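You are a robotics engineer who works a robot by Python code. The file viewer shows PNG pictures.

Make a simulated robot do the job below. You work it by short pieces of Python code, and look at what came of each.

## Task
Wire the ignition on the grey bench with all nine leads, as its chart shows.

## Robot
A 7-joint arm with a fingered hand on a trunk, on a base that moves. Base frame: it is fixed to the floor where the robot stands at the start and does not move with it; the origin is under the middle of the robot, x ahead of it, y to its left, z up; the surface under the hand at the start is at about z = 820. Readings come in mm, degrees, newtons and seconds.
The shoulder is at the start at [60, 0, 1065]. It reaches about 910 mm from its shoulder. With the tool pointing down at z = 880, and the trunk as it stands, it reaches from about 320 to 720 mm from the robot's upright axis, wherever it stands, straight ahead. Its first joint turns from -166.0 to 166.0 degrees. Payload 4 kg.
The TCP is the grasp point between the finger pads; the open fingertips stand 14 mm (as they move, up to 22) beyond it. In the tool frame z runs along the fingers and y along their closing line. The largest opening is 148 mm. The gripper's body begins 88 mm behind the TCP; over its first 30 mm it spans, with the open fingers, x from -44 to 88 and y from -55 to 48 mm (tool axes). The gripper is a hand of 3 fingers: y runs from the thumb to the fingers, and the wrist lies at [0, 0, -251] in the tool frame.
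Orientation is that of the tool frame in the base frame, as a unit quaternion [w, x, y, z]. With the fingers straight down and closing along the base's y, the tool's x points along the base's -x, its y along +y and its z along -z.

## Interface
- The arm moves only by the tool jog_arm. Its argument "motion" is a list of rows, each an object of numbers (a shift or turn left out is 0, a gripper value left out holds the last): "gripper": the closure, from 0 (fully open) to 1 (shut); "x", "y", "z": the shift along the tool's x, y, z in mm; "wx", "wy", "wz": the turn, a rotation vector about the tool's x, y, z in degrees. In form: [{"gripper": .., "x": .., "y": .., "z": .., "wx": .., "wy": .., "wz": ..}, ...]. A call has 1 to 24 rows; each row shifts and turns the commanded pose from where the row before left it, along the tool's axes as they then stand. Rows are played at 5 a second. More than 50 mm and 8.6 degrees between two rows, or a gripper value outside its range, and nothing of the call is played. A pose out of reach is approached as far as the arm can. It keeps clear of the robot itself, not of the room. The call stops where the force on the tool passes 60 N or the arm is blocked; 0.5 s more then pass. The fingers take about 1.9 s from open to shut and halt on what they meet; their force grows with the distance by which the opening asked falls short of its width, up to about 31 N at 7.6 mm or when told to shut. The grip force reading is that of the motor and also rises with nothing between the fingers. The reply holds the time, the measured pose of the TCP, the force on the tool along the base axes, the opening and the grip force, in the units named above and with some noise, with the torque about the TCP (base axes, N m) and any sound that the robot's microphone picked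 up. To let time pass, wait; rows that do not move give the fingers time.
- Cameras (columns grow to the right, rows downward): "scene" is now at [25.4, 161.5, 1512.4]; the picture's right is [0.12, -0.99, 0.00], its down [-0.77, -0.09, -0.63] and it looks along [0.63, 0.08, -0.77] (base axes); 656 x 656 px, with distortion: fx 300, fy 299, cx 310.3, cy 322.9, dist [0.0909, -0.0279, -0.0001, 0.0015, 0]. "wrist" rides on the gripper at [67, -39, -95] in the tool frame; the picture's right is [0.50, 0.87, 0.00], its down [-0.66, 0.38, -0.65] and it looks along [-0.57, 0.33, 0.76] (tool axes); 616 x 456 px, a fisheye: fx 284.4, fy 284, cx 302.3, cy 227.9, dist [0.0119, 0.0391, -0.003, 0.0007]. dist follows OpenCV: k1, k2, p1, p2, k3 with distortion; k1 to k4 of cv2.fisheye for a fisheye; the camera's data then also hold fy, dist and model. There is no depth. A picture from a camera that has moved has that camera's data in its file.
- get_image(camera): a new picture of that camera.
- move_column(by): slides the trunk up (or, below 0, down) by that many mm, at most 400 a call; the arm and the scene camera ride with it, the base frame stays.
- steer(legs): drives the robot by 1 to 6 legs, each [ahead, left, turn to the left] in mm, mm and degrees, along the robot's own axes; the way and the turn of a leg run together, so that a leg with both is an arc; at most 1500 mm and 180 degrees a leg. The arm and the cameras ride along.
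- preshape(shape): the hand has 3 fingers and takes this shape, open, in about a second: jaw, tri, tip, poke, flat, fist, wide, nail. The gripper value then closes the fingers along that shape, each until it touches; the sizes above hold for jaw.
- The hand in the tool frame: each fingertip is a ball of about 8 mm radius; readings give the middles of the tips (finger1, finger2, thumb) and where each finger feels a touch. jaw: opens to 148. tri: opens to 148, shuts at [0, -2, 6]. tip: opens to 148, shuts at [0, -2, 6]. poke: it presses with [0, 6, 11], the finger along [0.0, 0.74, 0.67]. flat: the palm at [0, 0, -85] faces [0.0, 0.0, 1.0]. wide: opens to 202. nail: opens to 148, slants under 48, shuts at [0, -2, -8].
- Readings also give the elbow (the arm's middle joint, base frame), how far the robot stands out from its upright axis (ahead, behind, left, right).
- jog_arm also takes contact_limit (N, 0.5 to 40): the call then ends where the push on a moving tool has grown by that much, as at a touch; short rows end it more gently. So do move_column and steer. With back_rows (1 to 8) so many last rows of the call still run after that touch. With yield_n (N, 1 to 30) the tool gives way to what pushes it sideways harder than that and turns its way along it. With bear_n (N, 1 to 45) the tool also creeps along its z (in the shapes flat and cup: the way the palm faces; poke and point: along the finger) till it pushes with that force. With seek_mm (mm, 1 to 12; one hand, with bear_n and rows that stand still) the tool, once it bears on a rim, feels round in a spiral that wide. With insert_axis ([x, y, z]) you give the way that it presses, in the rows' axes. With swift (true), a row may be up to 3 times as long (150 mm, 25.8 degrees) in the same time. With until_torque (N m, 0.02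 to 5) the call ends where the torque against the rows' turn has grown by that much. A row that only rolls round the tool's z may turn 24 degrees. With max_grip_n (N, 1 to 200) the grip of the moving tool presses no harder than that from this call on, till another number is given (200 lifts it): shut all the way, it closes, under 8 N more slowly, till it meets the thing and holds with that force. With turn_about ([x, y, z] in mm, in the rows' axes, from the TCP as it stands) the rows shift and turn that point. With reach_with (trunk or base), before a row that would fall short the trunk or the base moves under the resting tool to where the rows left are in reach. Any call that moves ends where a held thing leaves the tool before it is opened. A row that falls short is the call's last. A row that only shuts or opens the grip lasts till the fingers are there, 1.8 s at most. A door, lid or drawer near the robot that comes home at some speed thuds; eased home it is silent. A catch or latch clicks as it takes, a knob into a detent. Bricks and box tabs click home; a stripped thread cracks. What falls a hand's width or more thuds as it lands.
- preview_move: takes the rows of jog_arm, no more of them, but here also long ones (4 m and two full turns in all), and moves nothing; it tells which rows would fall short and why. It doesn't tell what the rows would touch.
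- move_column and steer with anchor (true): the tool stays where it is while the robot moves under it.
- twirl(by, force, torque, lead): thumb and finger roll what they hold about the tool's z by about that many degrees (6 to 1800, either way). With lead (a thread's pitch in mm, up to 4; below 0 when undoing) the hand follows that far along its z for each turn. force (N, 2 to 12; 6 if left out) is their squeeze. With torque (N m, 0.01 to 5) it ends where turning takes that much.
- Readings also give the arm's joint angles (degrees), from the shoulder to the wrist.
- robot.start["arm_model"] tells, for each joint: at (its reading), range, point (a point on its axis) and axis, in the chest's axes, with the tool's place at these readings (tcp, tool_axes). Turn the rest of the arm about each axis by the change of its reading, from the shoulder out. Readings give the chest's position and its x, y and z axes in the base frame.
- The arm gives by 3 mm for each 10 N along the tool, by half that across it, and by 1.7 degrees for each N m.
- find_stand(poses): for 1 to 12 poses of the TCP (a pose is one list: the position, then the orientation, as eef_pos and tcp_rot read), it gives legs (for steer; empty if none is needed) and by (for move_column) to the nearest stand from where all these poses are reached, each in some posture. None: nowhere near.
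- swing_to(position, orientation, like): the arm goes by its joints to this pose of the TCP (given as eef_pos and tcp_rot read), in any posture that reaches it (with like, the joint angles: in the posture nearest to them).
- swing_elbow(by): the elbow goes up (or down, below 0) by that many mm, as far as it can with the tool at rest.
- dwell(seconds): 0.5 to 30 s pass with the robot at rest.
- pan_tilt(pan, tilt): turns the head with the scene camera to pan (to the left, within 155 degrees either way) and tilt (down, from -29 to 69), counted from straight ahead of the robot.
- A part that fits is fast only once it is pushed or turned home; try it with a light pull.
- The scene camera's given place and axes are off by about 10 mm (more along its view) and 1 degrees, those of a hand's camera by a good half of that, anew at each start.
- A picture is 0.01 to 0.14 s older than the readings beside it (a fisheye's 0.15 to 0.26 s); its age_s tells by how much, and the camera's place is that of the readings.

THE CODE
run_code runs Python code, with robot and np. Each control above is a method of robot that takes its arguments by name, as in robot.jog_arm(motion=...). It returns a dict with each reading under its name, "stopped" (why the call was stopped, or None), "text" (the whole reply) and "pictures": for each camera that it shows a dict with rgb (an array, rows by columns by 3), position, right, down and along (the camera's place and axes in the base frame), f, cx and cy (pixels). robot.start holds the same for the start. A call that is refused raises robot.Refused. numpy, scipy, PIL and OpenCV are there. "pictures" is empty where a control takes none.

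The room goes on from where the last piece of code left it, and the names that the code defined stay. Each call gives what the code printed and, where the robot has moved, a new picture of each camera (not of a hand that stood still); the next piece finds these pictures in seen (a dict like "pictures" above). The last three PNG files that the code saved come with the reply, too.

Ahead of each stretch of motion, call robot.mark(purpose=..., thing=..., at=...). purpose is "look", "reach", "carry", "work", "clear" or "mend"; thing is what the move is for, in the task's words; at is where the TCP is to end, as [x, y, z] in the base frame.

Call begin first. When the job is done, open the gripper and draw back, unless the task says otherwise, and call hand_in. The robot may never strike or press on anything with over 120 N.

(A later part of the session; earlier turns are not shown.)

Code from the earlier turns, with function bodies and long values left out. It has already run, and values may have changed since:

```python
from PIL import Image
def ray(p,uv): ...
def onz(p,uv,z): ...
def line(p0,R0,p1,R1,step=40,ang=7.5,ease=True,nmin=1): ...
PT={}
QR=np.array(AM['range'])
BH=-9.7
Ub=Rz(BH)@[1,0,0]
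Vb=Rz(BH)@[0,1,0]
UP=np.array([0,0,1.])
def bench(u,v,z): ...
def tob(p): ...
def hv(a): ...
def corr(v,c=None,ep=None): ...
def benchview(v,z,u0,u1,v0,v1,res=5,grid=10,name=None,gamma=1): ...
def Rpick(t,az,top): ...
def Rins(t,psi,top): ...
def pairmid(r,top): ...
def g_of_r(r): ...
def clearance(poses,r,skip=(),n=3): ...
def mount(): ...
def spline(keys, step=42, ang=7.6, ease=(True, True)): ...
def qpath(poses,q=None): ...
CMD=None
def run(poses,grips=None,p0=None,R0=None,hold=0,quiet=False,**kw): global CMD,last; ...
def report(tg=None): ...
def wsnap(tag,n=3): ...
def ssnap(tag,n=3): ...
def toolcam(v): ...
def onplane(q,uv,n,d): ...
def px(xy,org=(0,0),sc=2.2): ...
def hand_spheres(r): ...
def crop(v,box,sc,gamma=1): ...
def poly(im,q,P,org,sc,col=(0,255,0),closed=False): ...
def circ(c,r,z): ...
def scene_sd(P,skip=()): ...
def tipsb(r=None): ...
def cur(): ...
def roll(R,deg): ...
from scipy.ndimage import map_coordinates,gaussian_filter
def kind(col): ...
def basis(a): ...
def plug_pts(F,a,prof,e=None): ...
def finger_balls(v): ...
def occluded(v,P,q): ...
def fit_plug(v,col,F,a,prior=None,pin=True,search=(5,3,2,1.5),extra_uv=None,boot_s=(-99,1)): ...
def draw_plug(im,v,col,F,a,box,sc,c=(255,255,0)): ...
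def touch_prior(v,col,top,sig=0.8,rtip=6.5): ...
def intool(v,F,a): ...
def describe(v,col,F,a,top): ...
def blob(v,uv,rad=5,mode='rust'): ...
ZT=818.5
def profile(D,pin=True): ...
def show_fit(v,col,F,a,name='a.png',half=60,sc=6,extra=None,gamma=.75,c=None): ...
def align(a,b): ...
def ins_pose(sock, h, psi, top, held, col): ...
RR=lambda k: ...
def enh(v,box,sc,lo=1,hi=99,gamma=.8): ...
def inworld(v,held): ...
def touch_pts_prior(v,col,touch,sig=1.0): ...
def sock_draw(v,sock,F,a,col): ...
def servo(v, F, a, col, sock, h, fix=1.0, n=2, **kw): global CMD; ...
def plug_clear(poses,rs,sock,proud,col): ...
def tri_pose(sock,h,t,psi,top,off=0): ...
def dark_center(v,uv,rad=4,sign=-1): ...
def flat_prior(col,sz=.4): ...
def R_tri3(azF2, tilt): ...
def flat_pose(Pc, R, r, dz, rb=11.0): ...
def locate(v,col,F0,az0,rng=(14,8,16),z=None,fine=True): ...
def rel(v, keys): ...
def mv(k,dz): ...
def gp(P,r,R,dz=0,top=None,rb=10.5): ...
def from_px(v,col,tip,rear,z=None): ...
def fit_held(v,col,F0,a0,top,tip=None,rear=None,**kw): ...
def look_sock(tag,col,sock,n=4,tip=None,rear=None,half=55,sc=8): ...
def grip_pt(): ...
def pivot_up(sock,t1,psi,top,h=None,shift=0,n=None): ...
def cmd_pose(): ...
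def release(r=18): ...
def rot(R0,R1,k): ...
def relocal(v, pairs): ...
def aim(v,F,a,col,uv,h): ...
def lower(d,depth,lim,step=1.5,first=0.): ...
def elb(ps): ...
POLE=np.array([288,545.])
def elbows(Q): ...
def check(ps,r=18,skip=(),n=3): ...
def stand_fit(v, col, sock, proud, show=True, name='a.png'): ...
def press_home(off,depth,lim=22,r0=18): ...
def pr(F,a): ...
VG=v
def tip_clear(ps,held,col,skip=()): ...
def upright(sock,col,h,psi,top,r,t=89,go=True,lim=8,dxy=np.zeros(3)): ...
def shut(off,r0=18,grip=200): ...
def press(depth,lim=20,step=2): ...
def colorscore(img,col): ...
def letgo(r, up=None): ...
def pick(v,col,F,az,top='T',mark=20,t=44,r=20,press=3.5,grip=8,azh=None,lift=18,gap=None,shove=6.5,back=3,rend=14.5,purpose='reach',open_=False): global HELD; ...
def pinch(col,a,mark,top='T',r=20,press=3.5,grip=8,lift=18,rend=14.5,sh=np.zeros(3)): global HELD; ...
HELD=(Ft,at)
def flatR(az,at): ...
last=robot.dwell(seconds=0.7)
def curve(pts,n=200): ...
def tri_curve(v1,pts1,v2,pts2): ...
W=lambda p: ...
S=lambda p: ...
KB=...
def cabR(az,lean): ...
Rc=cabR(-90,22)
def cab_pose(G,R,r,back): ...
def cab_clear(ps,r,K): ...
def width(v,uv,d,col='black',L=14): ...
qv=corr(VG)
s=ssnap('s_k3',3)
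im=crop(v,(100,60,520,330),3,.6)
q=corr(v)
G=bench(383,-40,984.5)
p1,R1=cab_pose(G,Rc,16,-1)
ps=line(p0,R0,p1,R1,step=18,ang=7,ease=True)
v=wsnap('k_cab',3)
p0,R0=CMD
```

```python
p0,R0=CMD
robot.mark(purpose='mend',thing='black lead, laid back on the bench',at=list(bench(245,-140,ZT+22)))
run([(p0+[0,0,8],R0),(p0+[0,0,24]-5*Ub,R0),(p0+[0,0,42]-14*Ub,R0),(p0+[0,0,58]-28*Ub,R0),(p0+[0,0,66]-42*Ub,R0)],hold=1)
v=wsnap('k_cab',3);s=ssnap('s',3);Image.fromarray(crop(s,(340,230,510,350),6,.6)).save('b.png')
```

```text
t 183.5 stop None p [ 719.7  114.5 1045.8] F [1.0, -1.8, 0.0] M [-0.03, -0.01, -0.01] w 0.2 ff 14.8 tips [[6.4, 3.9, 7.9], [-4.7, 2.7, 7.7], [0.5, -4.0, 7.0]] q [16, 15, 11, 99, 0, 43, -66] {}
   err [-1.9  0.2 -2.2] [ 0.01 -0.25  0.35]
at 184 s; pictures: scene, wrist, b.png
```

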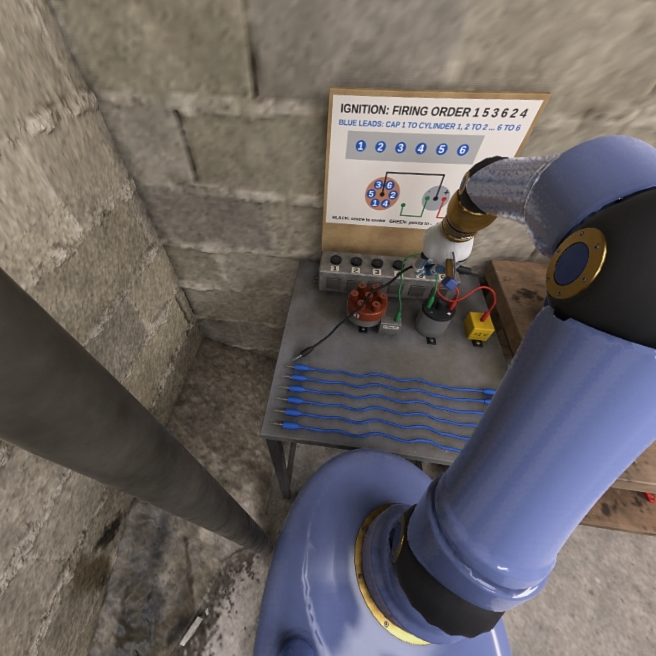

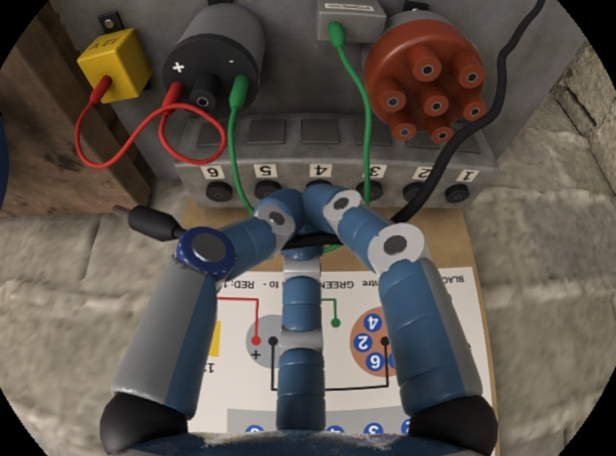

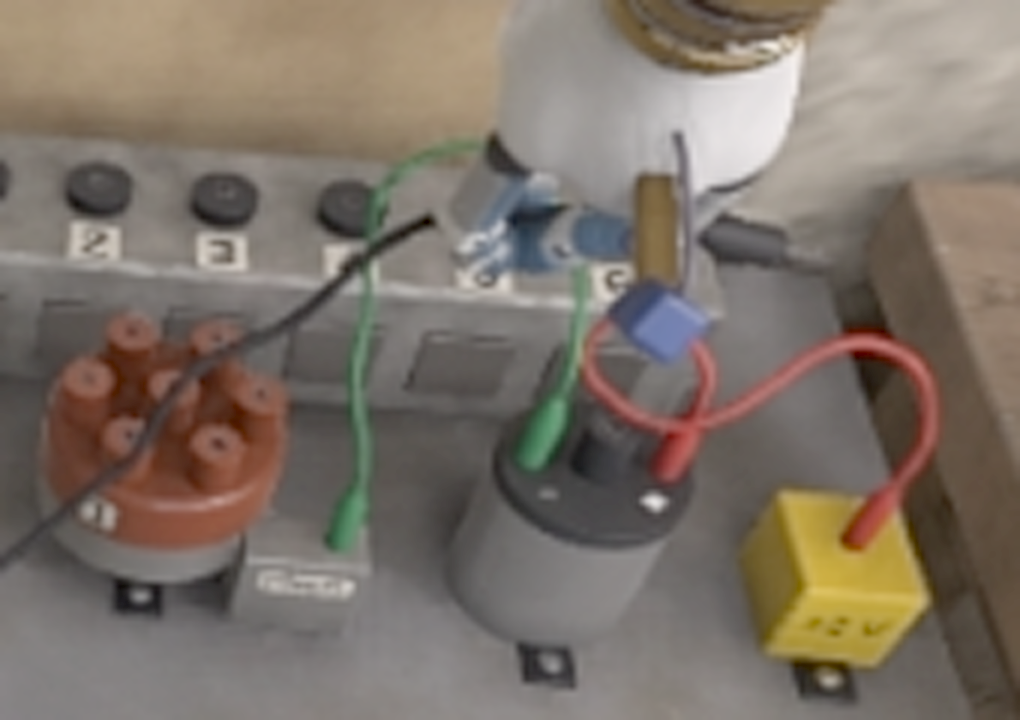

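```python
p0,R0=CMD;R1=cabR(-86,8)
p1=bench(250,-143,ZT+19)
keys=[(p0,R0),(bench(280,-62,1025),rot(R0,R1,.3)),(bench(255,-105,950),rot(R0,R1,.7)),(bench(250,-137,870),R1),(p1,R1)]
ps=spline(keys,step=30,ang=7);check(ps,8)
run(ps,None,p0,R0,hold=1)
v=wsnap('k_cab',3);s=ssnap('s',3);Image.fromarray(benchview(s,ZT+6,100,330,-300,300,res=1.8,grid=20,gamma=.7)).save('b.png')
```

```text
n 11 q end [ 26.  33.   6. 111.  -0.  28. -85.   0.] qmin [ 16.  11.   6. 101.  -0.  28. -85.] qmax [ 26.  33.  11. 113.   3.  44. -67.   0.] pole min 335.0 end 427.0 elbow [ 388.  130. 1327.]
[('table', (4.5, 10, 0)), ('coilb', (14.2, 9, 20)), ('twcoil', (44.5, 8, 20))]
t 186.4 stop None p [616.6  26.4 837.2] F [0.3, 1.2, 7.0] M [0.05, 0.09, 0.02] w 0.2 ff 14.6 tips [[6.3, 4.7, 7.5], [-4.7, 2.7, 7.7], [0.5, -4.0, 7.0]] q [27, 33, 7, 111, 0, 29, -86] {}
   err [-1.3 -1.1 -0.3] [ 0.1  -0.08  0.41]
at 186 s; pictures: scene, wrist, b.png
```

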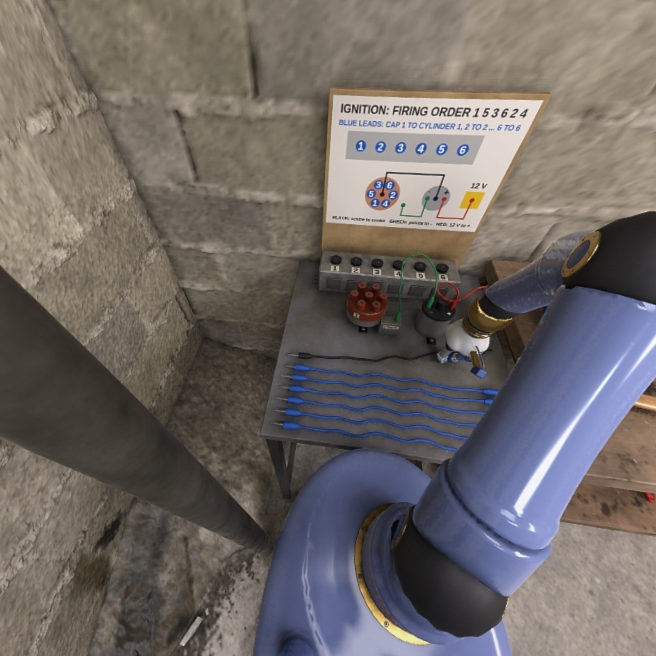

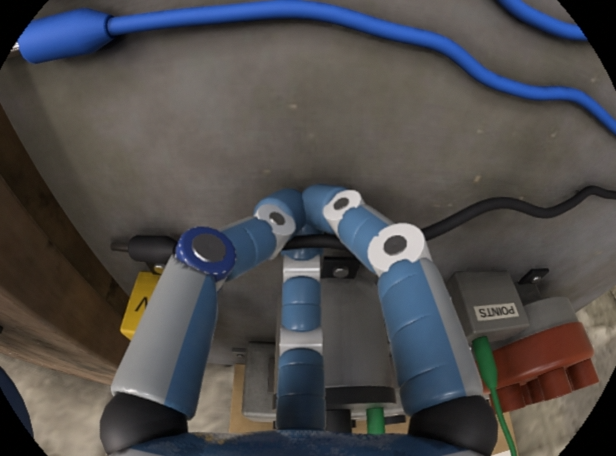

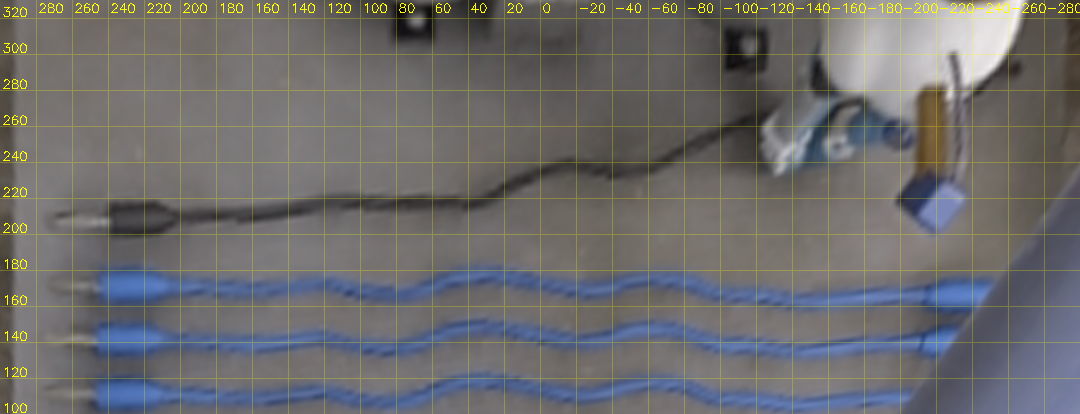

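```python
col='blue';F=bench(167,-248,ZT+8);az=-90;a=hv(BH+az);r=22
Rg=Rpick(44,BH+az,'T')
def near_pose(F,az,m,l,h,r=22,t=44):
    # pose by the near finger: mark m, l mm to the near side of the axis, h over table contact
    a=hv(BH+az);n=np.cross(UP,a);n=n*np.sign(n@Ub);R=Rpick(t,BH+az,'T')
    return gp(F-m*a+(0.866*r-l)*n,r,R,h,'T'),R
robot.mark(purpose='clear',thing='black lead',at=list(cur()[0]+[0,0,35]))
p0,R0=cmd_pose()
run([(p0+[0,0,3],R0),(p0+[0,0,3],R0)],[g_of_r(14),g_of_r(r)],p0,R0,quiet=True);p0,R0=CMD
keys=[(p0,R0),(p0+[0,0,25],R0),(bench(215,-180,885),rot(R0,Rg,.6)),near_pose(F,az,38,15,32),near_pose(F,az,38,15,20)]
ps=spline(keys,step=30,ang=7.6);check(ps,r)
robot.mark(purpose='reach',thing='blue lead for cap 3, right plug',at=list(ps[-1][0]))
run(ps,None,p0,R0,hold=2)
v=wsnap('b_h',3)
R_=[locate(v,'blue',bench(u,-246,ZT+8),-90,rng=(6,4,8)) for u in (167,140,110)]
Image.fromarray(benchview(v,ZT+8,100,280,-295,-150,res=5,gamma=.7)).save('a.png');print(tipsb())
```

```text
n 10 q end [-18.  36. -29. 126. -62.  31. -39.   0.] qmin [-18.  27. -29. 111. -62.  31. -85.] qmax [ 27.  36.   7. 126.  -0.  35. -39.   0.] pole min 315.0 end 316.0 elbow [ 437.  266. 1317.]
[('coilb', (11.3, 0, 20)), ('table', (19.7, 0, 8)), ('twcoil', (42.0, 1, 20))]
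t 190.0 stop None p [527.9 -28.9 862.2] F [0.3, -0.2, -0.3] M [-0.05, 0.03, -0.02] w 28.8 ff 0.0 tips [[18.4, 10.8, 6.3], [-18.9, 11.3, 5.4], [-0.2, -21.0, 6.1]] q [-18, 36, -30, 126, -61, 30, -40] {'mean force': [0.24, -0.37, -0.41]}
   err [-0.2 -0.   1.2] [ 0.28 -0.11  0.06]
locate blue score 0.97 (89, 0.46) F [ 165.6 -247.8  826.4] az -87.4 pitch -1.7
locate blue score 0.99 (70, 0.7) F [ 138.5 -245.1  826.5] az -92.6 pitch -1.8
locate blue score 0.99 (98, 0.56) F [ 108.6 -244.8  826.5] az -91.8 pitch -4.5
[array([ 152.5, -210.3,  850.1]), array([ 189.8, -209.3,  850.5]), array([ 171.1, -233.2,  872.3])]
at 190 s; pictures: scene, wrist, a.png
```

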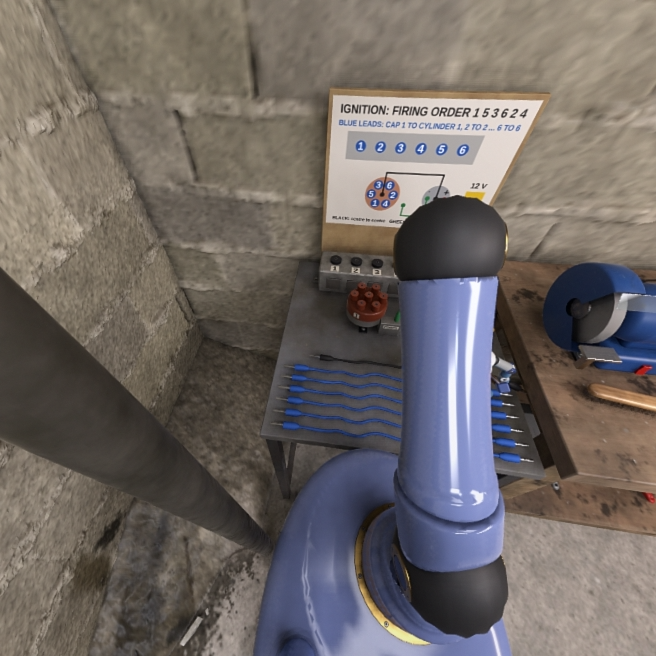

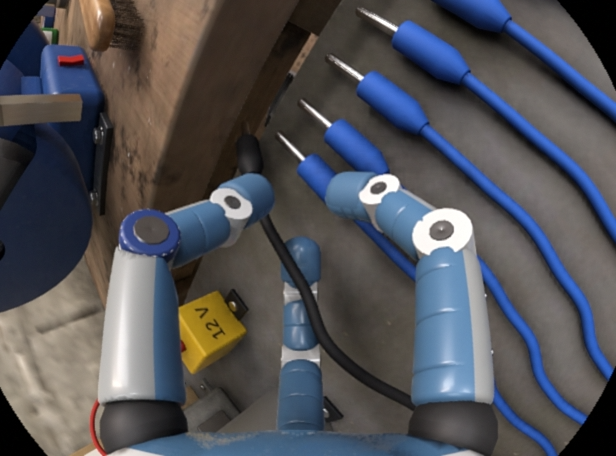

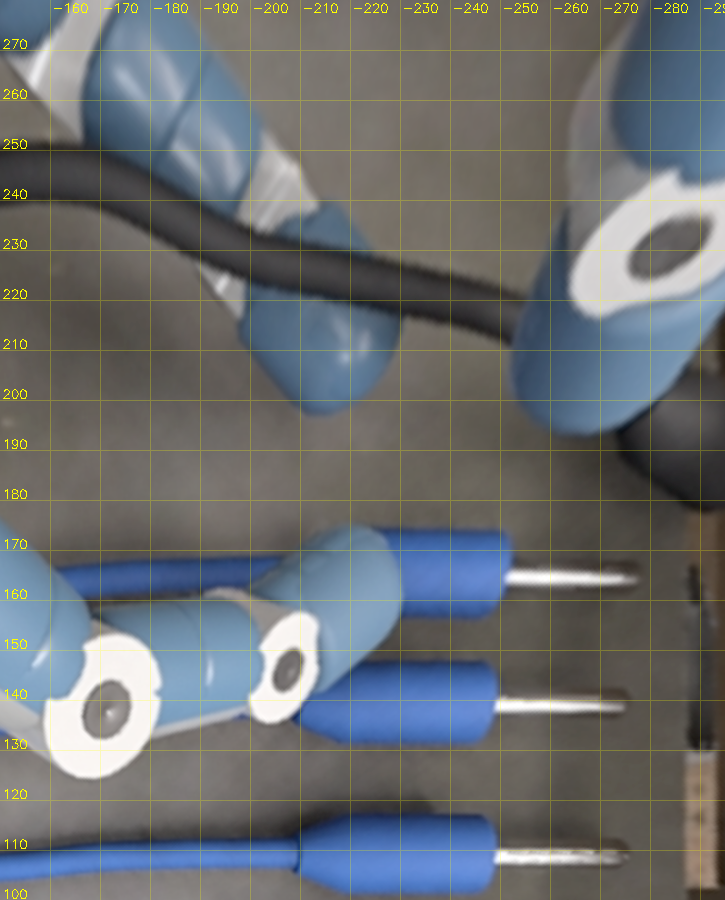

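```python
p0,R0=CMD;R1=cabR(-88,0);p1=bench(232,-150,ZT+22)
keys=[(p0,R0),(bench(205,-178,866),rot(R0,R1,.55)),(p1+[0,0,8],R1),(p1,R1)]
ps=spline(keys,step=30,ang=7.6);check(ps,r);print(clearance([(p1,R1)],42))
robot.mark(purpose='mend',thing='black lead, off the finger',at=list(p1))
run(ps,[g_of_r(22)]*(len(ps)-3)+[g_of_r(x) for x in (28,35,42)],p0,R0,hold=2)
v=wsnap('k_off',3);s=ssnap('s',3);Image.fromarray(benchview(s,ZT+6,100,330,-300,300,res=1.8,grid=20,gamma=.7)).save('b.png')
```

```text
n 9 q end [ 23.  34.   3. 107.  -3.  38. -81.   0.] qmin [-15.  30. -27. 107. -57.  31. -81.] qmax [ 23.  35.   3. 125.  -3.  40. -44.   0.] pole min 322.0 end 425.0 elbow [ 398.  134. 1322.]
[('table', (8.0, 8, 0)), ('coilb', (24.5, 7, 20)), ('plplus', (54.2, 7, 20))]
[('table', (8.0, 0, 0)), ('coilb', (20.5, 0, 20)), ('plplus', (49.3, 0, 20))]
t 192.5 stop None p [599.4  22.  841.2] F [0.7, -0.5, -1.1] M [-0.01, -0.01, -0.01] w 67.9 ff 0.0 tips [[36.6, 21.3, 6.8], [-36.2, 20.7, 6.3], [0.1, -42.1, 6.3]] q [24, 34, 4, 107, -3, 39, -81] {'mean force': [-0.11, -0.51, -0.31]}
   err [ 0.5 -1.6  0.7] [ 0.21 -0.07 -0.03]
at 193 s; pictures: scene, wrist, b.png
```

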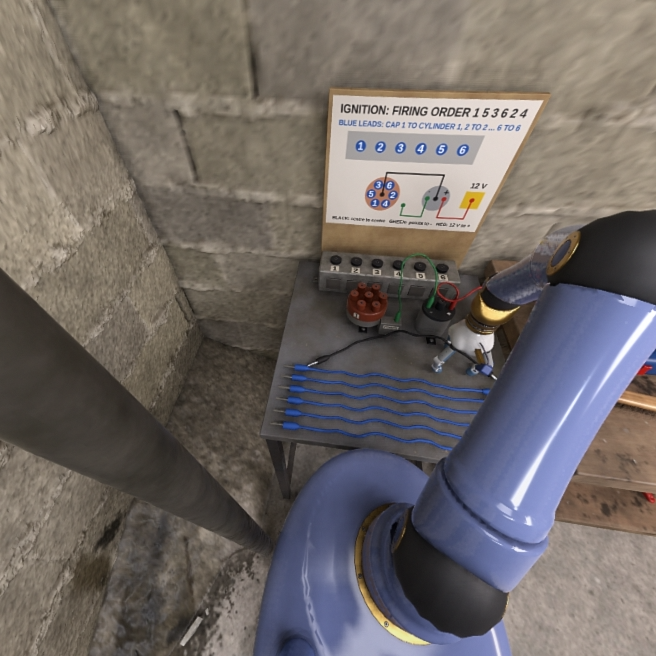

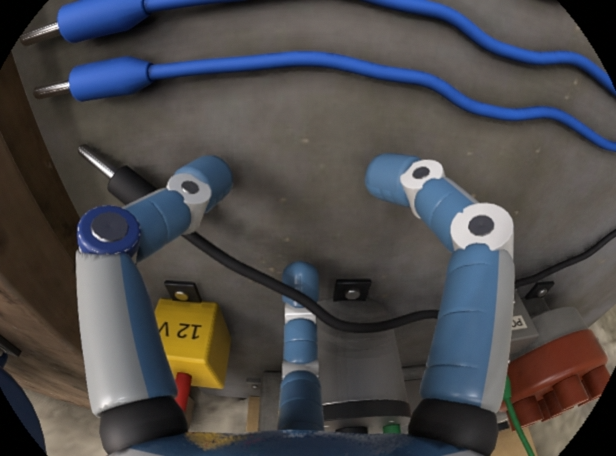

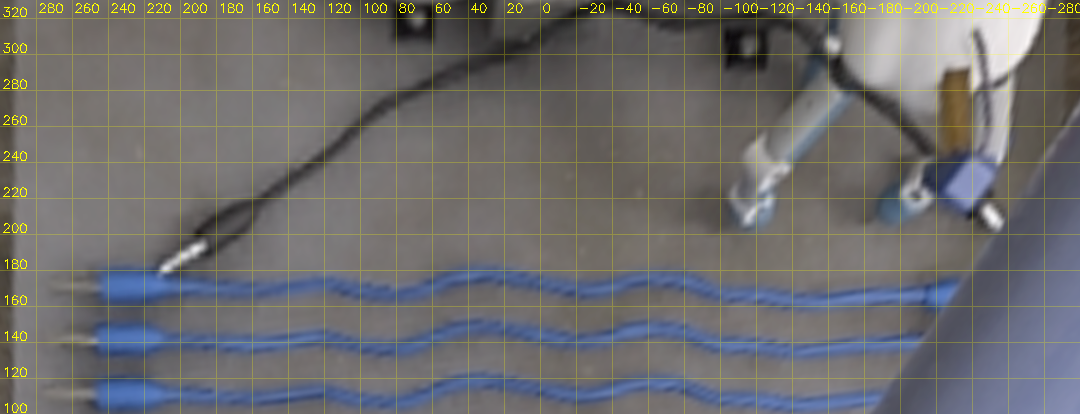

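```python
p0,R0=CMD
ps=[(p0+2*Ub-5*Vb+[0,0,4],R0),(p0+6*Ub-14*Vb+[0,0,16],R0),(p0+8*Ub-22*Vb+[0,0,34],R0),(p0+8*Ub-26*Vb+[0,0,50],R0)]
print(clearance(ps,56))
run(ps,[g_of_r(x) for x in (50,56,56,56)],p0,R0,hold=2)
v=wsnap('k_off',3);s=ssnap('s',3);Image.fromarray(benchview(s,ZT+6,100,350,-300,300,res=1.8,grid=20,gamma=.7)).save('b.png')
```

```text
[('table', (12.0, 0, 0)), ('coilb', (18.1, 0, 20)), ('plplus', (42.7, 1, 20))]
t 193.8 stop None p [602.3  -1.4 890.3] F [0.1, -0.5, -0.2] M [-0.03, -0.01, 0.0] w 95.8 ff 0.1 tips [[47.8, 27.7, 6.6], [-48.8, 28.0, 5.9], [0.0, -56.2, 5.9]] q [27, 31, 4, 102, -3, 47, -83] {'mean force': [0.09, 0.19, 0.14]}
   err [-0.1  1.9 -0.2] [ 0.23 -0.05 -0.  ]
at 194 s; pictures: scene, wrist, b.png
```

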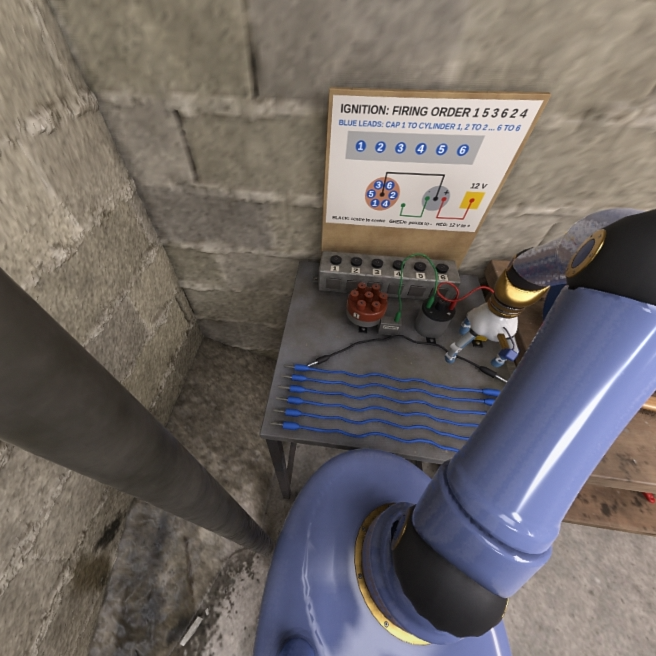

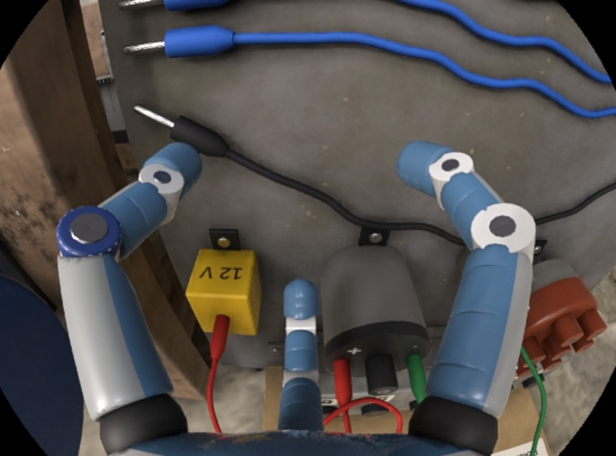

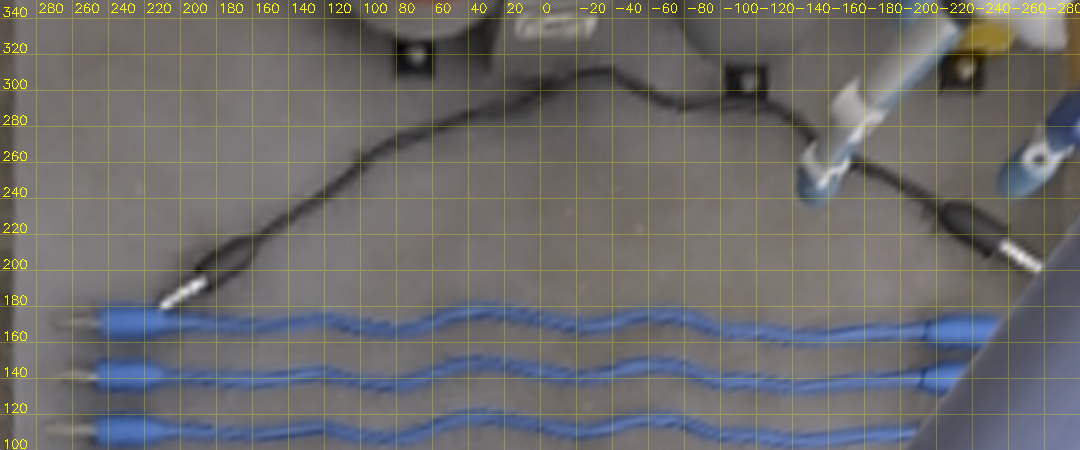

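```python
def upR(psi): return Rins(90,BH+psi,'T')
HB=(np.array([0,-7.5,18.]),np.array([0,-np.cos(np.radians(46)),np.sin(np.radians(46))]))
def chain(keys,q=None,r=20,name=''):
    ps=spline(keys);Q=qpath(ps,q);E=elbows(Q);d=np.linalg.norm(E[:,:2]-POLE,axis=1)
    print(name,'n',len(ps),'q',Q[-1][:7].round(0),'err',Q[:,7].max().round(1),'lim',np.minimum(Q[:,:7]-QR[:,0],QR[:,1]-Q[:,:7]).min(0).round(0),'pole',d.min().round(0),'dq',np.abs(np.diff(Q[:,:7],axis=0)).max().round(0));return Q[-1][:7]
p0,R0=CMD
k0=(p0,R0);k1=(bench(192,135,ZT+40),upR(150));k2=(bench(255,195,ZT+18),upR(115))
kL=near_pose(bench(170,244,ZT+8),90,38,15,3);kL2=near_pose(bench(190,244,ZT+8),90,18,19,0)
q=chain([k0,k1,k2],name='push');q=chain([k2,(kL[0]+[0,0,30],kL[1]),kL,kL2],q,name='Lpick');qL=q
for psi in (90,105,120,135):
    kI=ins_pose(PT['c6'],5,psi,'T',HB,'blue');q=chain([kL2,(kI[0]+[0,0,20]-60*Ub+60*Vb,rot(kL2[1],kI[1],.6)),kI],qL,name='ins%d'%psi)
    kU=tri_pose(PT['c6'],25,89,psi,'T');q=chain([kI,kU],q,name='  up')
    kR=near_pose(bench(190,-230,ZT+8),-122,18,19,0);q=chain([kU,(kU[0]+[0,0,70],kU[1]),(bench(260,-100,1000),upR(200)),(kR[0]+[0,0,40],kR[1]),kR],q,name='  Rpick')
    kZ=ins_pose(PT['z6'],5,200,'T',HB,'blue');q=chain([kR,(bench(330,-190,1080),rot(kR[1],kZ[1],.6)),(kZ[0]+[0,0,50],kZ[1]),kZ],q,name='  z6')
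    for t in (66,74,80): chain([kZ,tri_pose(PT['z6'],20,t,200,'T')],q,name='   up%d'%t)
```

```text
push n 18 q [-37.  40. -20. 100.  18.  43.  73.] err 0.0 lim [127.  78. 127.  28. 146.  69.  94.] pole 240.0 dq 11.0
Lpick n 9 q [ -3.  37.   5. 122.  74.  43.  30.] err 0.0 lim [129.  80. 129.  21.  90.  70. 100.] pole 245.0 dq 9.0
ins90 n 13 q [-34.  60. -34.  50. -14.  86. 106.] err 0.1 lim [130.  58. 113.  27.  97.  29.  66.] pole 268.0 dq 16.0
  up n 7 q [-14.  46. -17.  64.  12.  72.  88.] err 0.0 lim [131.  59. 115.  50. 152.  31.  67.] pole 282.0 dq 5.0
  Rpick n 26 q [  4.  47.  -8.  98. -41.  61. -39.] err 0.1 lim [150.  71. 130.  48. 123.  33.  84.] pole 342.0 dq 9.0
  z6 n 16 q [ 33.  48.  19.  72.  29.  32. -65.] err 0.1 lim [131.  70. 128.  48. 125.  44. 107.] pole 382.0 dq 9.0
   up66 n 4 q [ 18.  59.   1.  45.  16.  58. -44.] err 0.1 lim [134.  59. 132.  43. 137.  57. 111.] pole 474.0 dq 10.0
   up74 n 5 q [ 15.  74.  -2.  13.  12.  80. -36.] err 1.8 lim [135.  44. 132.  11. 137.  35. 111.] pole 474.0 dq 19.0
   up80 n 6 q [ 14.  73.  -4.  14.  10.  81. -35.] err 15.7 lim [135.  41. 132.   4. 137.  29. 111.] pole 473.0 dq 28.0
ins105 n 13 q [-41.  51. -34.  70. -20.  68. 100.] err 0.1 lim [123.  67. 113.  27.  97.  46.  72.] pole 242.0 dq 15.0
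  up n 7 q [-12.  46. -14.  64.  10.  71.  74.] err 0.0 lim [125.  68. 115.  62. 146.  44.  74.] pole 249.0 dq 5.0
  Rpick n 24 q [  4.  47.  -7.  98. -41.  61. -39.] err 0.1 lim [150.  71. 133.  48. 123.  33.  97.] pole 345.0 dq 9.0
  z6 n 16 q [ 33.  48.  19.  72.  29.  31. -65.] err 0.1 lim [131.  70. 128.  48. 125.  44. 107.] pole 382.0 dq 9.0
   up66 n 4 q [ 18.  59.   2.  45.  15.  58. -43.] err 0.1 lim [134.  59. 132.  43. 138.  57. 111.] pole 474.0 dq 10.0
   up74 n 5 q [ 15.  74.  -2.  13.  11.  80. -36.] err 1.8 lim [134.  44. 132.  11. 138.  35. 112.] pole 474.0 dq 19.0
   up80 n 6 q [ 14.  73.  -4.  14.   9.  81. -35.] err 15.7 lim [134.  41. 132.   4. 138.  29. 112.] pole 473.0 dq 28.0
ins120 n 14 q [-45.  43. -35.  85. -26.  51.  95.] err 0.1 lim [119.  75. 112.  26.  96.  56.  77.] pole 218.0 dq 12.0
  up n 7 q [-10.  45. -11.  64.   7.  71.  60.] err 0.0 lim [122.  73. 114.  62. 141.  44.  81.] pole 229.0 dq 7.0
  Rpick n 22 q [  4.  47.  -7.  98. -41.  61. -39.] err 0.1 lim [150.  71. 136.  48. 123.  34. 111.] pole 348.0 dq 10.0
  z6 n 16 q [ 33.  48.  20.  72.  29.  31. -65.] err 0.1 lim [131.  70. 127.  48. 124.  44. 107.] pole 383.0 dq 9.0
   up66 n 4 q [ 18.  59.   2.  45.  15.  58. -43.] err 0.1 lim [134.  59. 131.  43. 138.  57. 111.] pole 475.0 dq 10.0
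   up74 n 5 q [ 15.  74.  -2.  13.  11.  80. -36.] err 1.8 lim [134.  44. 132.  11. 138.  35. 112.] pole 474.0 dq 19.0
   up80 n 6 q [ 14.  73.  -4.  14.   9.  81. -35.] err 15.7 lim [134.  41. 132.   4. 138.  29. 112.] pole 474.0 dq 28.0
ins135 n 14 q [-47.  37. -37.  97. -32.  36.  89.] err 0.0 lim [117.  81. 110.  27.  96.  61.  83.] pole 208.0 dq 12.0
  up n 7 q [-8. 45. -7. 65.  5. 70. 47.] err 0.0 lim [121.  73. 114.  52. 136.  45.  88.] pole 222.0 dq 9.0
  Rpick n 20 q [  5.  47.  -6.  98. -42.  61. -38.] err 0.1 lim [149.  71. 139.  48. 122.  35. 125.] pole 353.0 dq 10.0
  z6 n 16 q [ 34.  48.  21.  72.  28.  31. -64.] err 0.1 lim [130.  70. 126.  48. 124.  43. 108.] pole 384.0 dq 9.0
   up66 n 4 q [ 18.  59.   3.  45.  14.  58. -43.] err 0.1 lim [134.  59. 131.  43. 139.  57. 112.] pole 476.0 dq 10.0
   up74 n 5 q [ 15.  74.  -1.  13.  10.  80. -36.] err 1.8 lim [134.  44. 131.  11. 139.  35. 112.] pole 475.0 dq 19.0
   up80 n 6 q [ 14.  73.  -3.  14.   8.  81. -35.] err 15.7 lim [134.  41. 131.   4. 139.  29. 112.] pole 474.0 dq 28.0
at 194 s; pictures: none, as the robot has not moved
```

```python
k1=(bench(196,138,ZT+21),upR(120));k2=(bench(250,198,ZT+21),upR(100))
keys=[k0,(bench(215,20,895),upR(165)),(k1[0]+[0,0,28]-8*Vb,upR(124)),k1]
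ps=spline(keys,step=42,ang=8);check(ps,30)
robot.mark(purpose='mend',thing='black lead, left plug pushed off the blue one',at=list(k2[0]))
gs=[g_of_r(x) for x in np.interp(np.arange(len(ps)),[0,len(ps)-4],[54,11])]
ps2=line(*k1,*k2,step=20,ang=7,ease=True)
run(ps+ps2,gs+[g_of_r(11)]*len(ps2),*k0,hold=1,max_grip_n=14)
v=wsnap('k_push',3);s=ssnap('s',3);Image.fromarray(benchview(s,ZT+6,100,350,-300,300,res=1.8,grid=20,gamma=.7)).save('b.png')
```

```text
n 17 q end [-32.  30. -16. 117.  15.  34.  66.   0.] qmin [-32.  22. -17. 103.  -2.  34. -79.] qmax [ 25.  30.   3. 117.  15.  47.  66.   0.] pole min 253.0 end 253.0 elbow [ 401.  319. 1338.]
[('table', (7.0, 16, 0)), ('coilb', (33.6, 2, 19)), ('plplus', (49.0, 1, 20))]
t 199.1 stop None p [676.4 363.7 840.7] F [-0.5, -0.3, -0.1] M [0.03, -0.03, -0.01] w 6.5 ff 0.1 tips [[9.5, 5.4, 5.5], [-10.2, 4.7, 6.2], [0.2, -11.0, 6.2]] q [-38, 39, -20, 101, 18, 43, 89] {}
   err [1.1 0.  1.2] [-0.13 -0.18 -0.13]
at 199 s; pictures: scene, wrist, b.png
```

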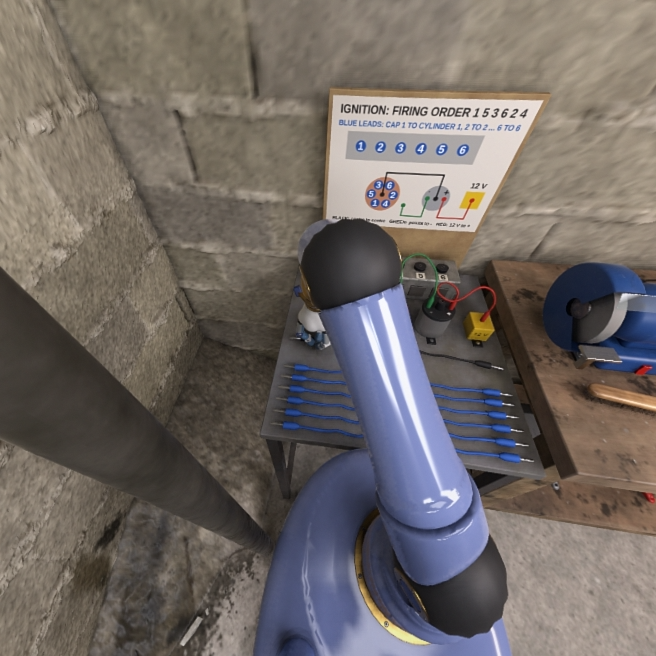

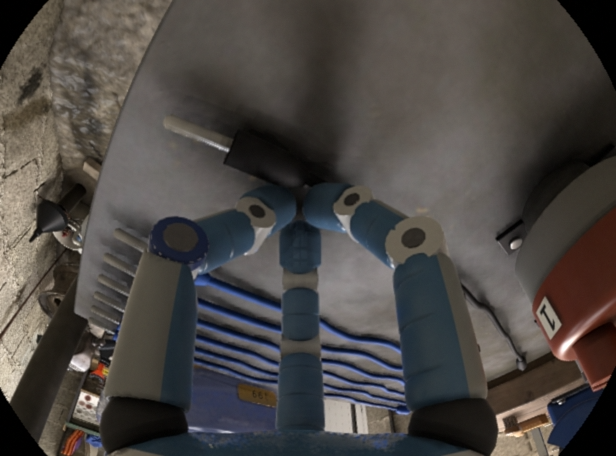

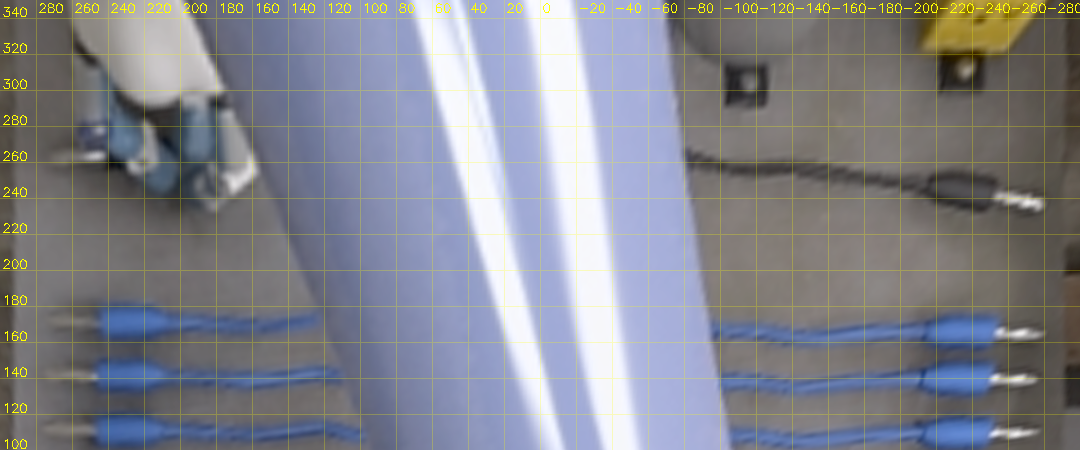

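```python
col='blue';F=bench(171,244,ZT+8);az=90;r=22
p0,R0=CMD;kH=near_pose(F,az,38,15,16)
keys=[(p0,R0),(p0+[0,0,16]-14*Ub,rot(R0,kH[1],.15)),(kH[0]+[0,0,14]+10*Ub,rot(R0,kH[1],.85)),kH]
ps=spline(keys,step=30,ang=7.6);check(ps,r)
robot.mark(purpose='reach',thing='blue lead for cap 6, left plug',at=list(kH[0]))
run(ps,[g_of_r(x) for x in np.interp(np.arange(len(ps)),[1,5],[11,r])],p0,R0,hold=2)
v=wsnap('b_h',3)
R_=[locate(v,'blue',bench(u,244,ZT+8),90,rng=(6,4,8)) for u in (171,141,111)]
Image.fromarray(benchview(v,ZT+8,100,240,150,295,res=5,gamma=.6)).save('a.png');print(tipsb())
```

```text
n 7 q end [  3.  34.   9. 126.  70.  42.  31.   0.] qmin [-36.  29. -18. 104.  21.  38.  31.] qmax [  3.  36.   9. 126.  70.  42.  86.   0.] pole min 243.0 end 363.0 elbow [ 424.  209. 1326.]
[('table', (16.7, 0, 16)), ('dist', (63.6, 0, 12)), ('twc1', (71.5, 0, 12))]
t 201.0 stop None p [602.7 387.5 858.5] F [0.2, -0.3, 0.4] M [-0.04, 0.02, 0.01] w 27.3 ff 0.1 tips [[18.9, 11.2, 6.2], [-18.2, 10.7, 5.6], [-0.2, -21.9, 6.2]] q [1, 33, 6, 126, 71, 44, 31] {'mean force': [-0.19, 0.19, 0.06]}
   err [-0.7 -0.4  1.6] [ 0.01 -0.1  -0.  ]
locate blue score 0.95 (90, 0.25) F [169.1 245.1 826.6] az 90.8 pitch -0.4
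locate blue score 0.67 (34, 0.91) F [140.1 248.  826.8] az 83.5 pitch 0.2
locate blue score 0.62 (43, 0.84) F [109.8 244.8 828.5] az 95.0 pitch -3.6
[array([193.3, 205.5, 846.3]), array([156.2, 205.5, 847. ]), array([174.2, 229.3, 869.3])]
at 201 s; pictures: scene, wrist, a.png
```

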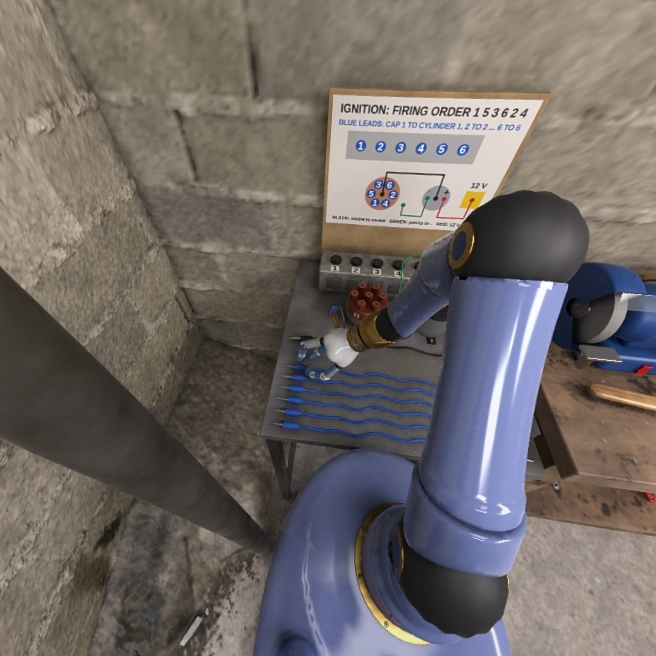

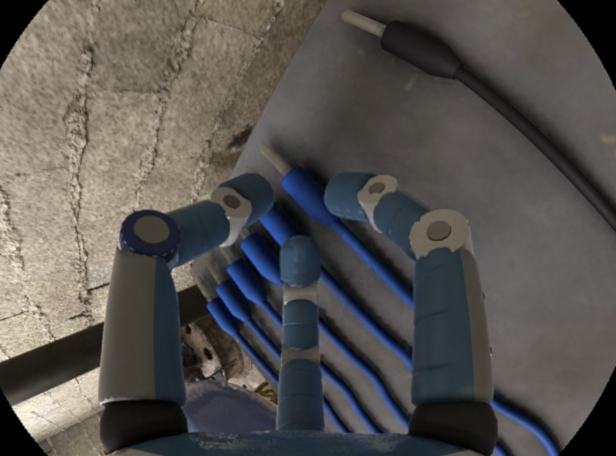

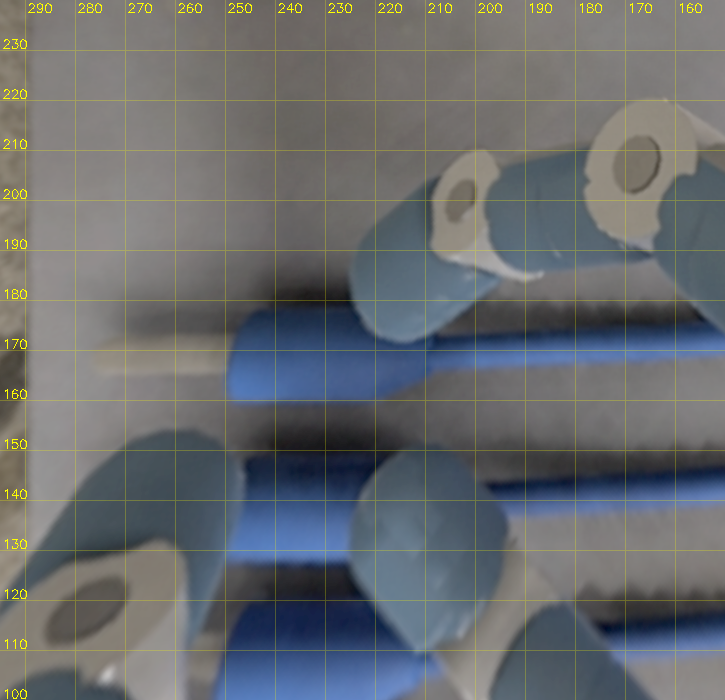

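```python
F,a,az=R_[0];F0=F.copy()
def shove(v,F,az=90,S=20.5,h=3.2,m1=19):
    N=lambda m,l,hh:near_pose(F,az,m,l,hh)
    ps=[N(37,15,10),N(36,15,h+1),N(35.5,12,h),N(34.5,3,h),N(33.5,13.5-S+2,h),N(33,13.5-S,h),N(32,18-S,h+.5),N(26,19-S,h+.5),N(m1,19-S,h+.5)]
    run(ps,None,v['tcp'],v['R'],hold=1,quiet=True);print(last['force'],last.get('touch'),tipsb())
    return wsnap('sh',3)
v=shove(v,F)
F,a,az=locate(v,'blue',F0+20*Ub,90,rng=(8,9,16));show_fit(v,col,F,a,half=90,sc=4,gamma=.6)
```

```text
[0.9, -0.7, 0.1] None [array([209.3, 225. , 832.2]), array([172.2, 224.9, 833. ]), array([190.1, 248.8, 855.2])]
locate blue score 0.94 (85, 0.32) F [189.  247.  826.6] az 85.5 pitch 0.1
box (np.int64(213), np.int64(111), np.int64(393), np.int64(291)) sc 4
at 203 s; pictures: scene, wrist, a.png
```

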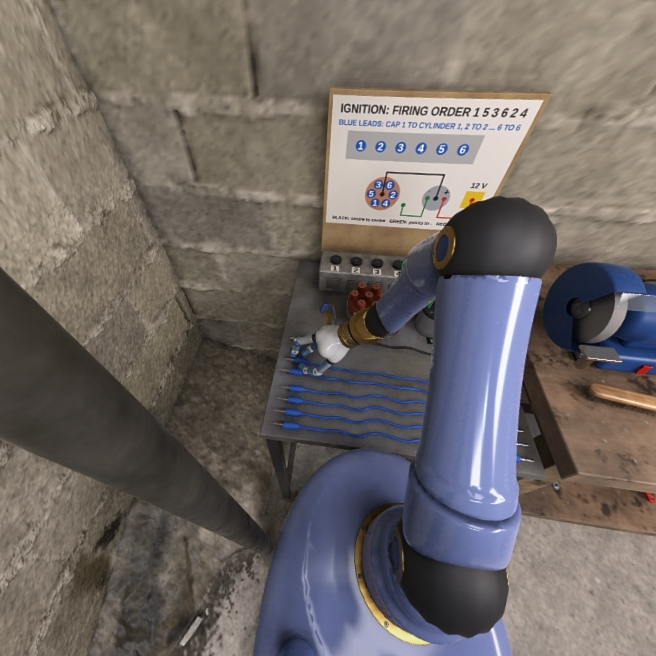

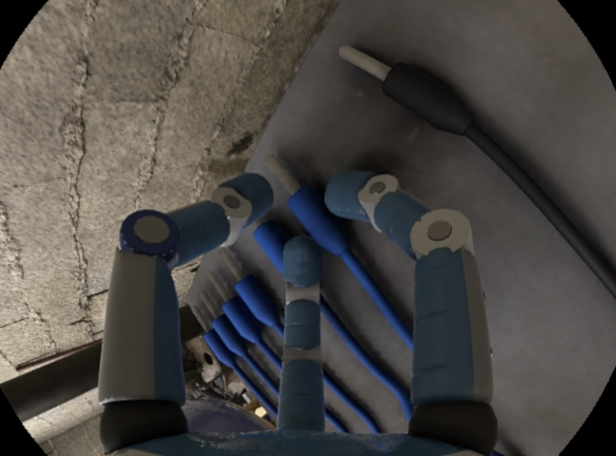

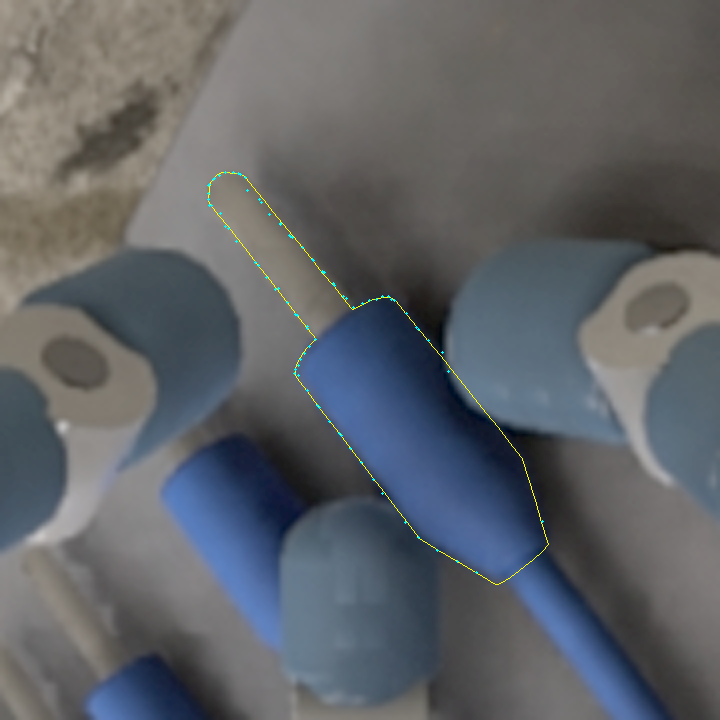

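```python
def grab(v,col,F,az,mark=20,r=22,grip=14,press=5,lift=20,h=2.5,azh=None,side=0):
    a=hv(BH+az);Rg=Rpick(44,BH+(az if azh is None else azh),'T');C=F-mark*a+side*np.cross(UP,a);p0,R0=v['tcp'],v['R'];h0=(p0+R0@pairmid(r,'T'))[2]-ZT-10.5
    ps=([(gp(C,r,Rg,max(h0-3,10),'T'),Rg)] if h0>9 else [])+[(gp(C,r,Rg,h if h0<9 else 4.5,'T'),Rg)]
    run(ps,None,p0,R0,quiet=True);p0,R0=CMD
    run([(p0-[0,0,1.5*(i+1)],R0) for i in range(7)],contact_limit=3.5,quiet=True);tb=tipsb();print('touch',last['stopped'] is not None,last['force'],last.get('touch'),tb)
    if (tb[0][2]+tb[1][2])/2>831.8: print('TOO HIGH');return wsnap('high',3)
    return pinch(col,a,mark-1.5,r=r,press=press,grip=grip,lift=lift)
w=grab(v,col,F,az,lift=0)
```

```text
touch True [0.6, -2.1, 2.7] [None, [-31.3, 15.4, 2.5], None] [array([205.4, 226.7, 829.1]), array([167.9, 230. , 829.4]), array([188.2, 251.9, 852.1])]
shut [-0.1, -1.5, 5.3] 8.8 [[6.8, 4.3, 5.0], [-6.9, 4.7, 6.0], [1.0, -6.4, 6.8]] [array([201.4, 232.3, 831.4]), array([174.8, 232.9, 831.6]), array([189.6, 240.9, 841.5])]
box (np.int64(210), np.int64(121), np.int64(370), np.int64(281)) sc 5
at 207 s; pictures: scene, wrist, a.png
```

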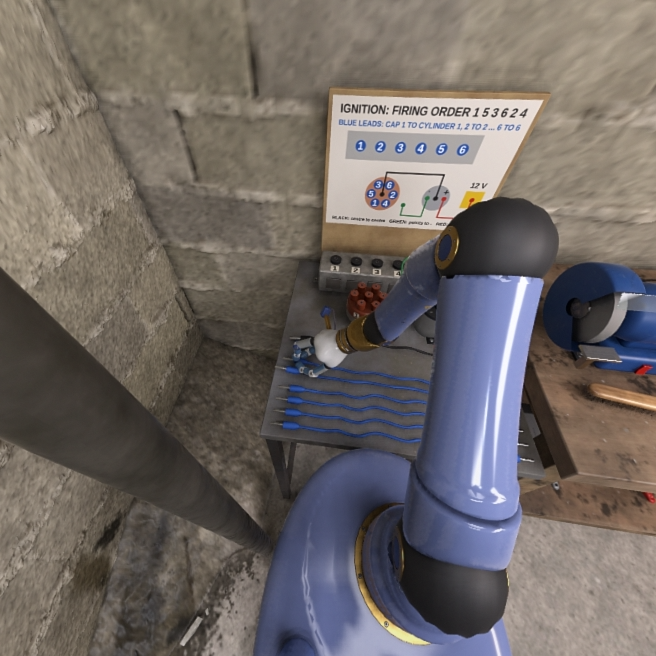

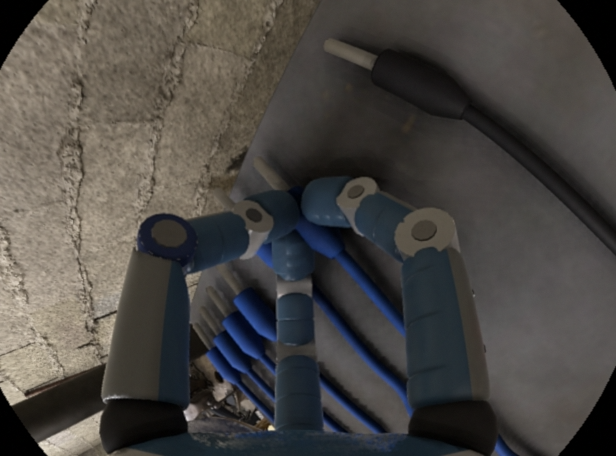

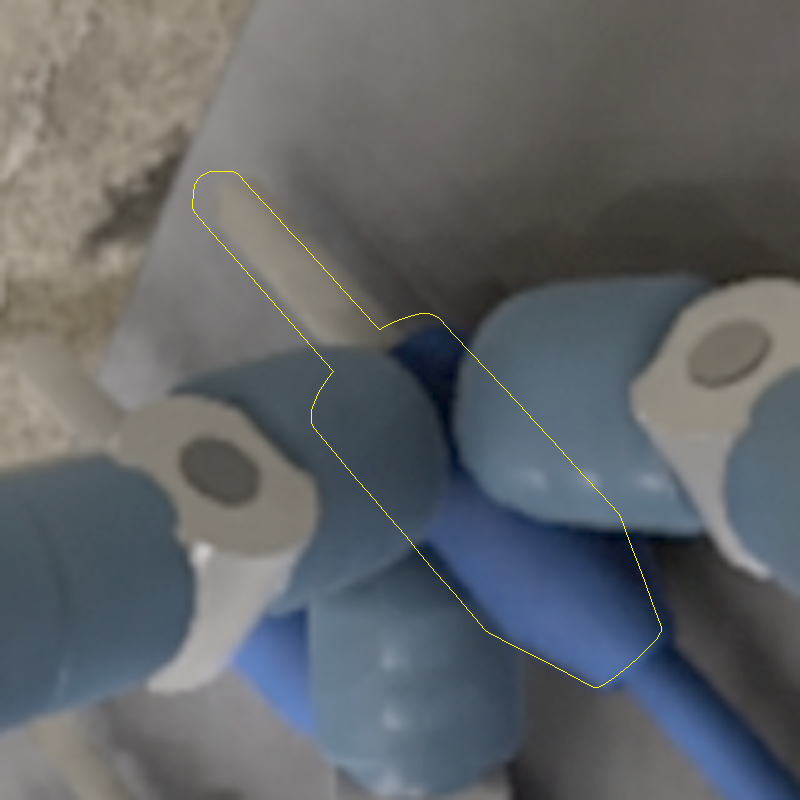

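```python
p0,R0=CMD;W0=w
robot.mark(purpose='carry',thing='blue lead to cap tower 6',at=list(ins_pose(PT['c6'],8,95,'T',HELD,col)[0]))
run([(p0+[0,0,2],R0),(p0+[0,0,8],R0),(p0+[0,0,18]+3*Ub,R0),(p0+[0,0,30]+8*Ub-3*Vb,R0)],[1]*4,hold=2,max_grip_n=14)
w=wsnap('held',3);show_fit(w,col,*inworld(w,HELD),half=80,sc=5,gamma=.6,c=np.array([290,201]))
```

```text
t 208.1 stop None p [626.8 403.6 865.2] F [0.0, 0.7, -0.3] M [0.04, 0.02, 0.02] w 14.0 ff 13.8 tips [[11.8, 1.2, 3.8], [-11.3, 2.4, 3.5], [0.0, -7.6, 1.6]] q [0, 33, 8, 124, 74, 41, 35] {'mean force': [-0.04, 0.32, 0.35], 'touch': [[6.3, 3.6, 6.8], [-6.9, 4.4, 7.3], [0.2, -4.2, 6.8]]}
   err [ 0.1  0.1 -1.1] [ 0.04 -0.28 -0.08]
box (np.int64(210), np.int64(121), np.int64(370), np.int64(281)) sc 5
at 208 s; pictures: scene, wrist, a.png
```

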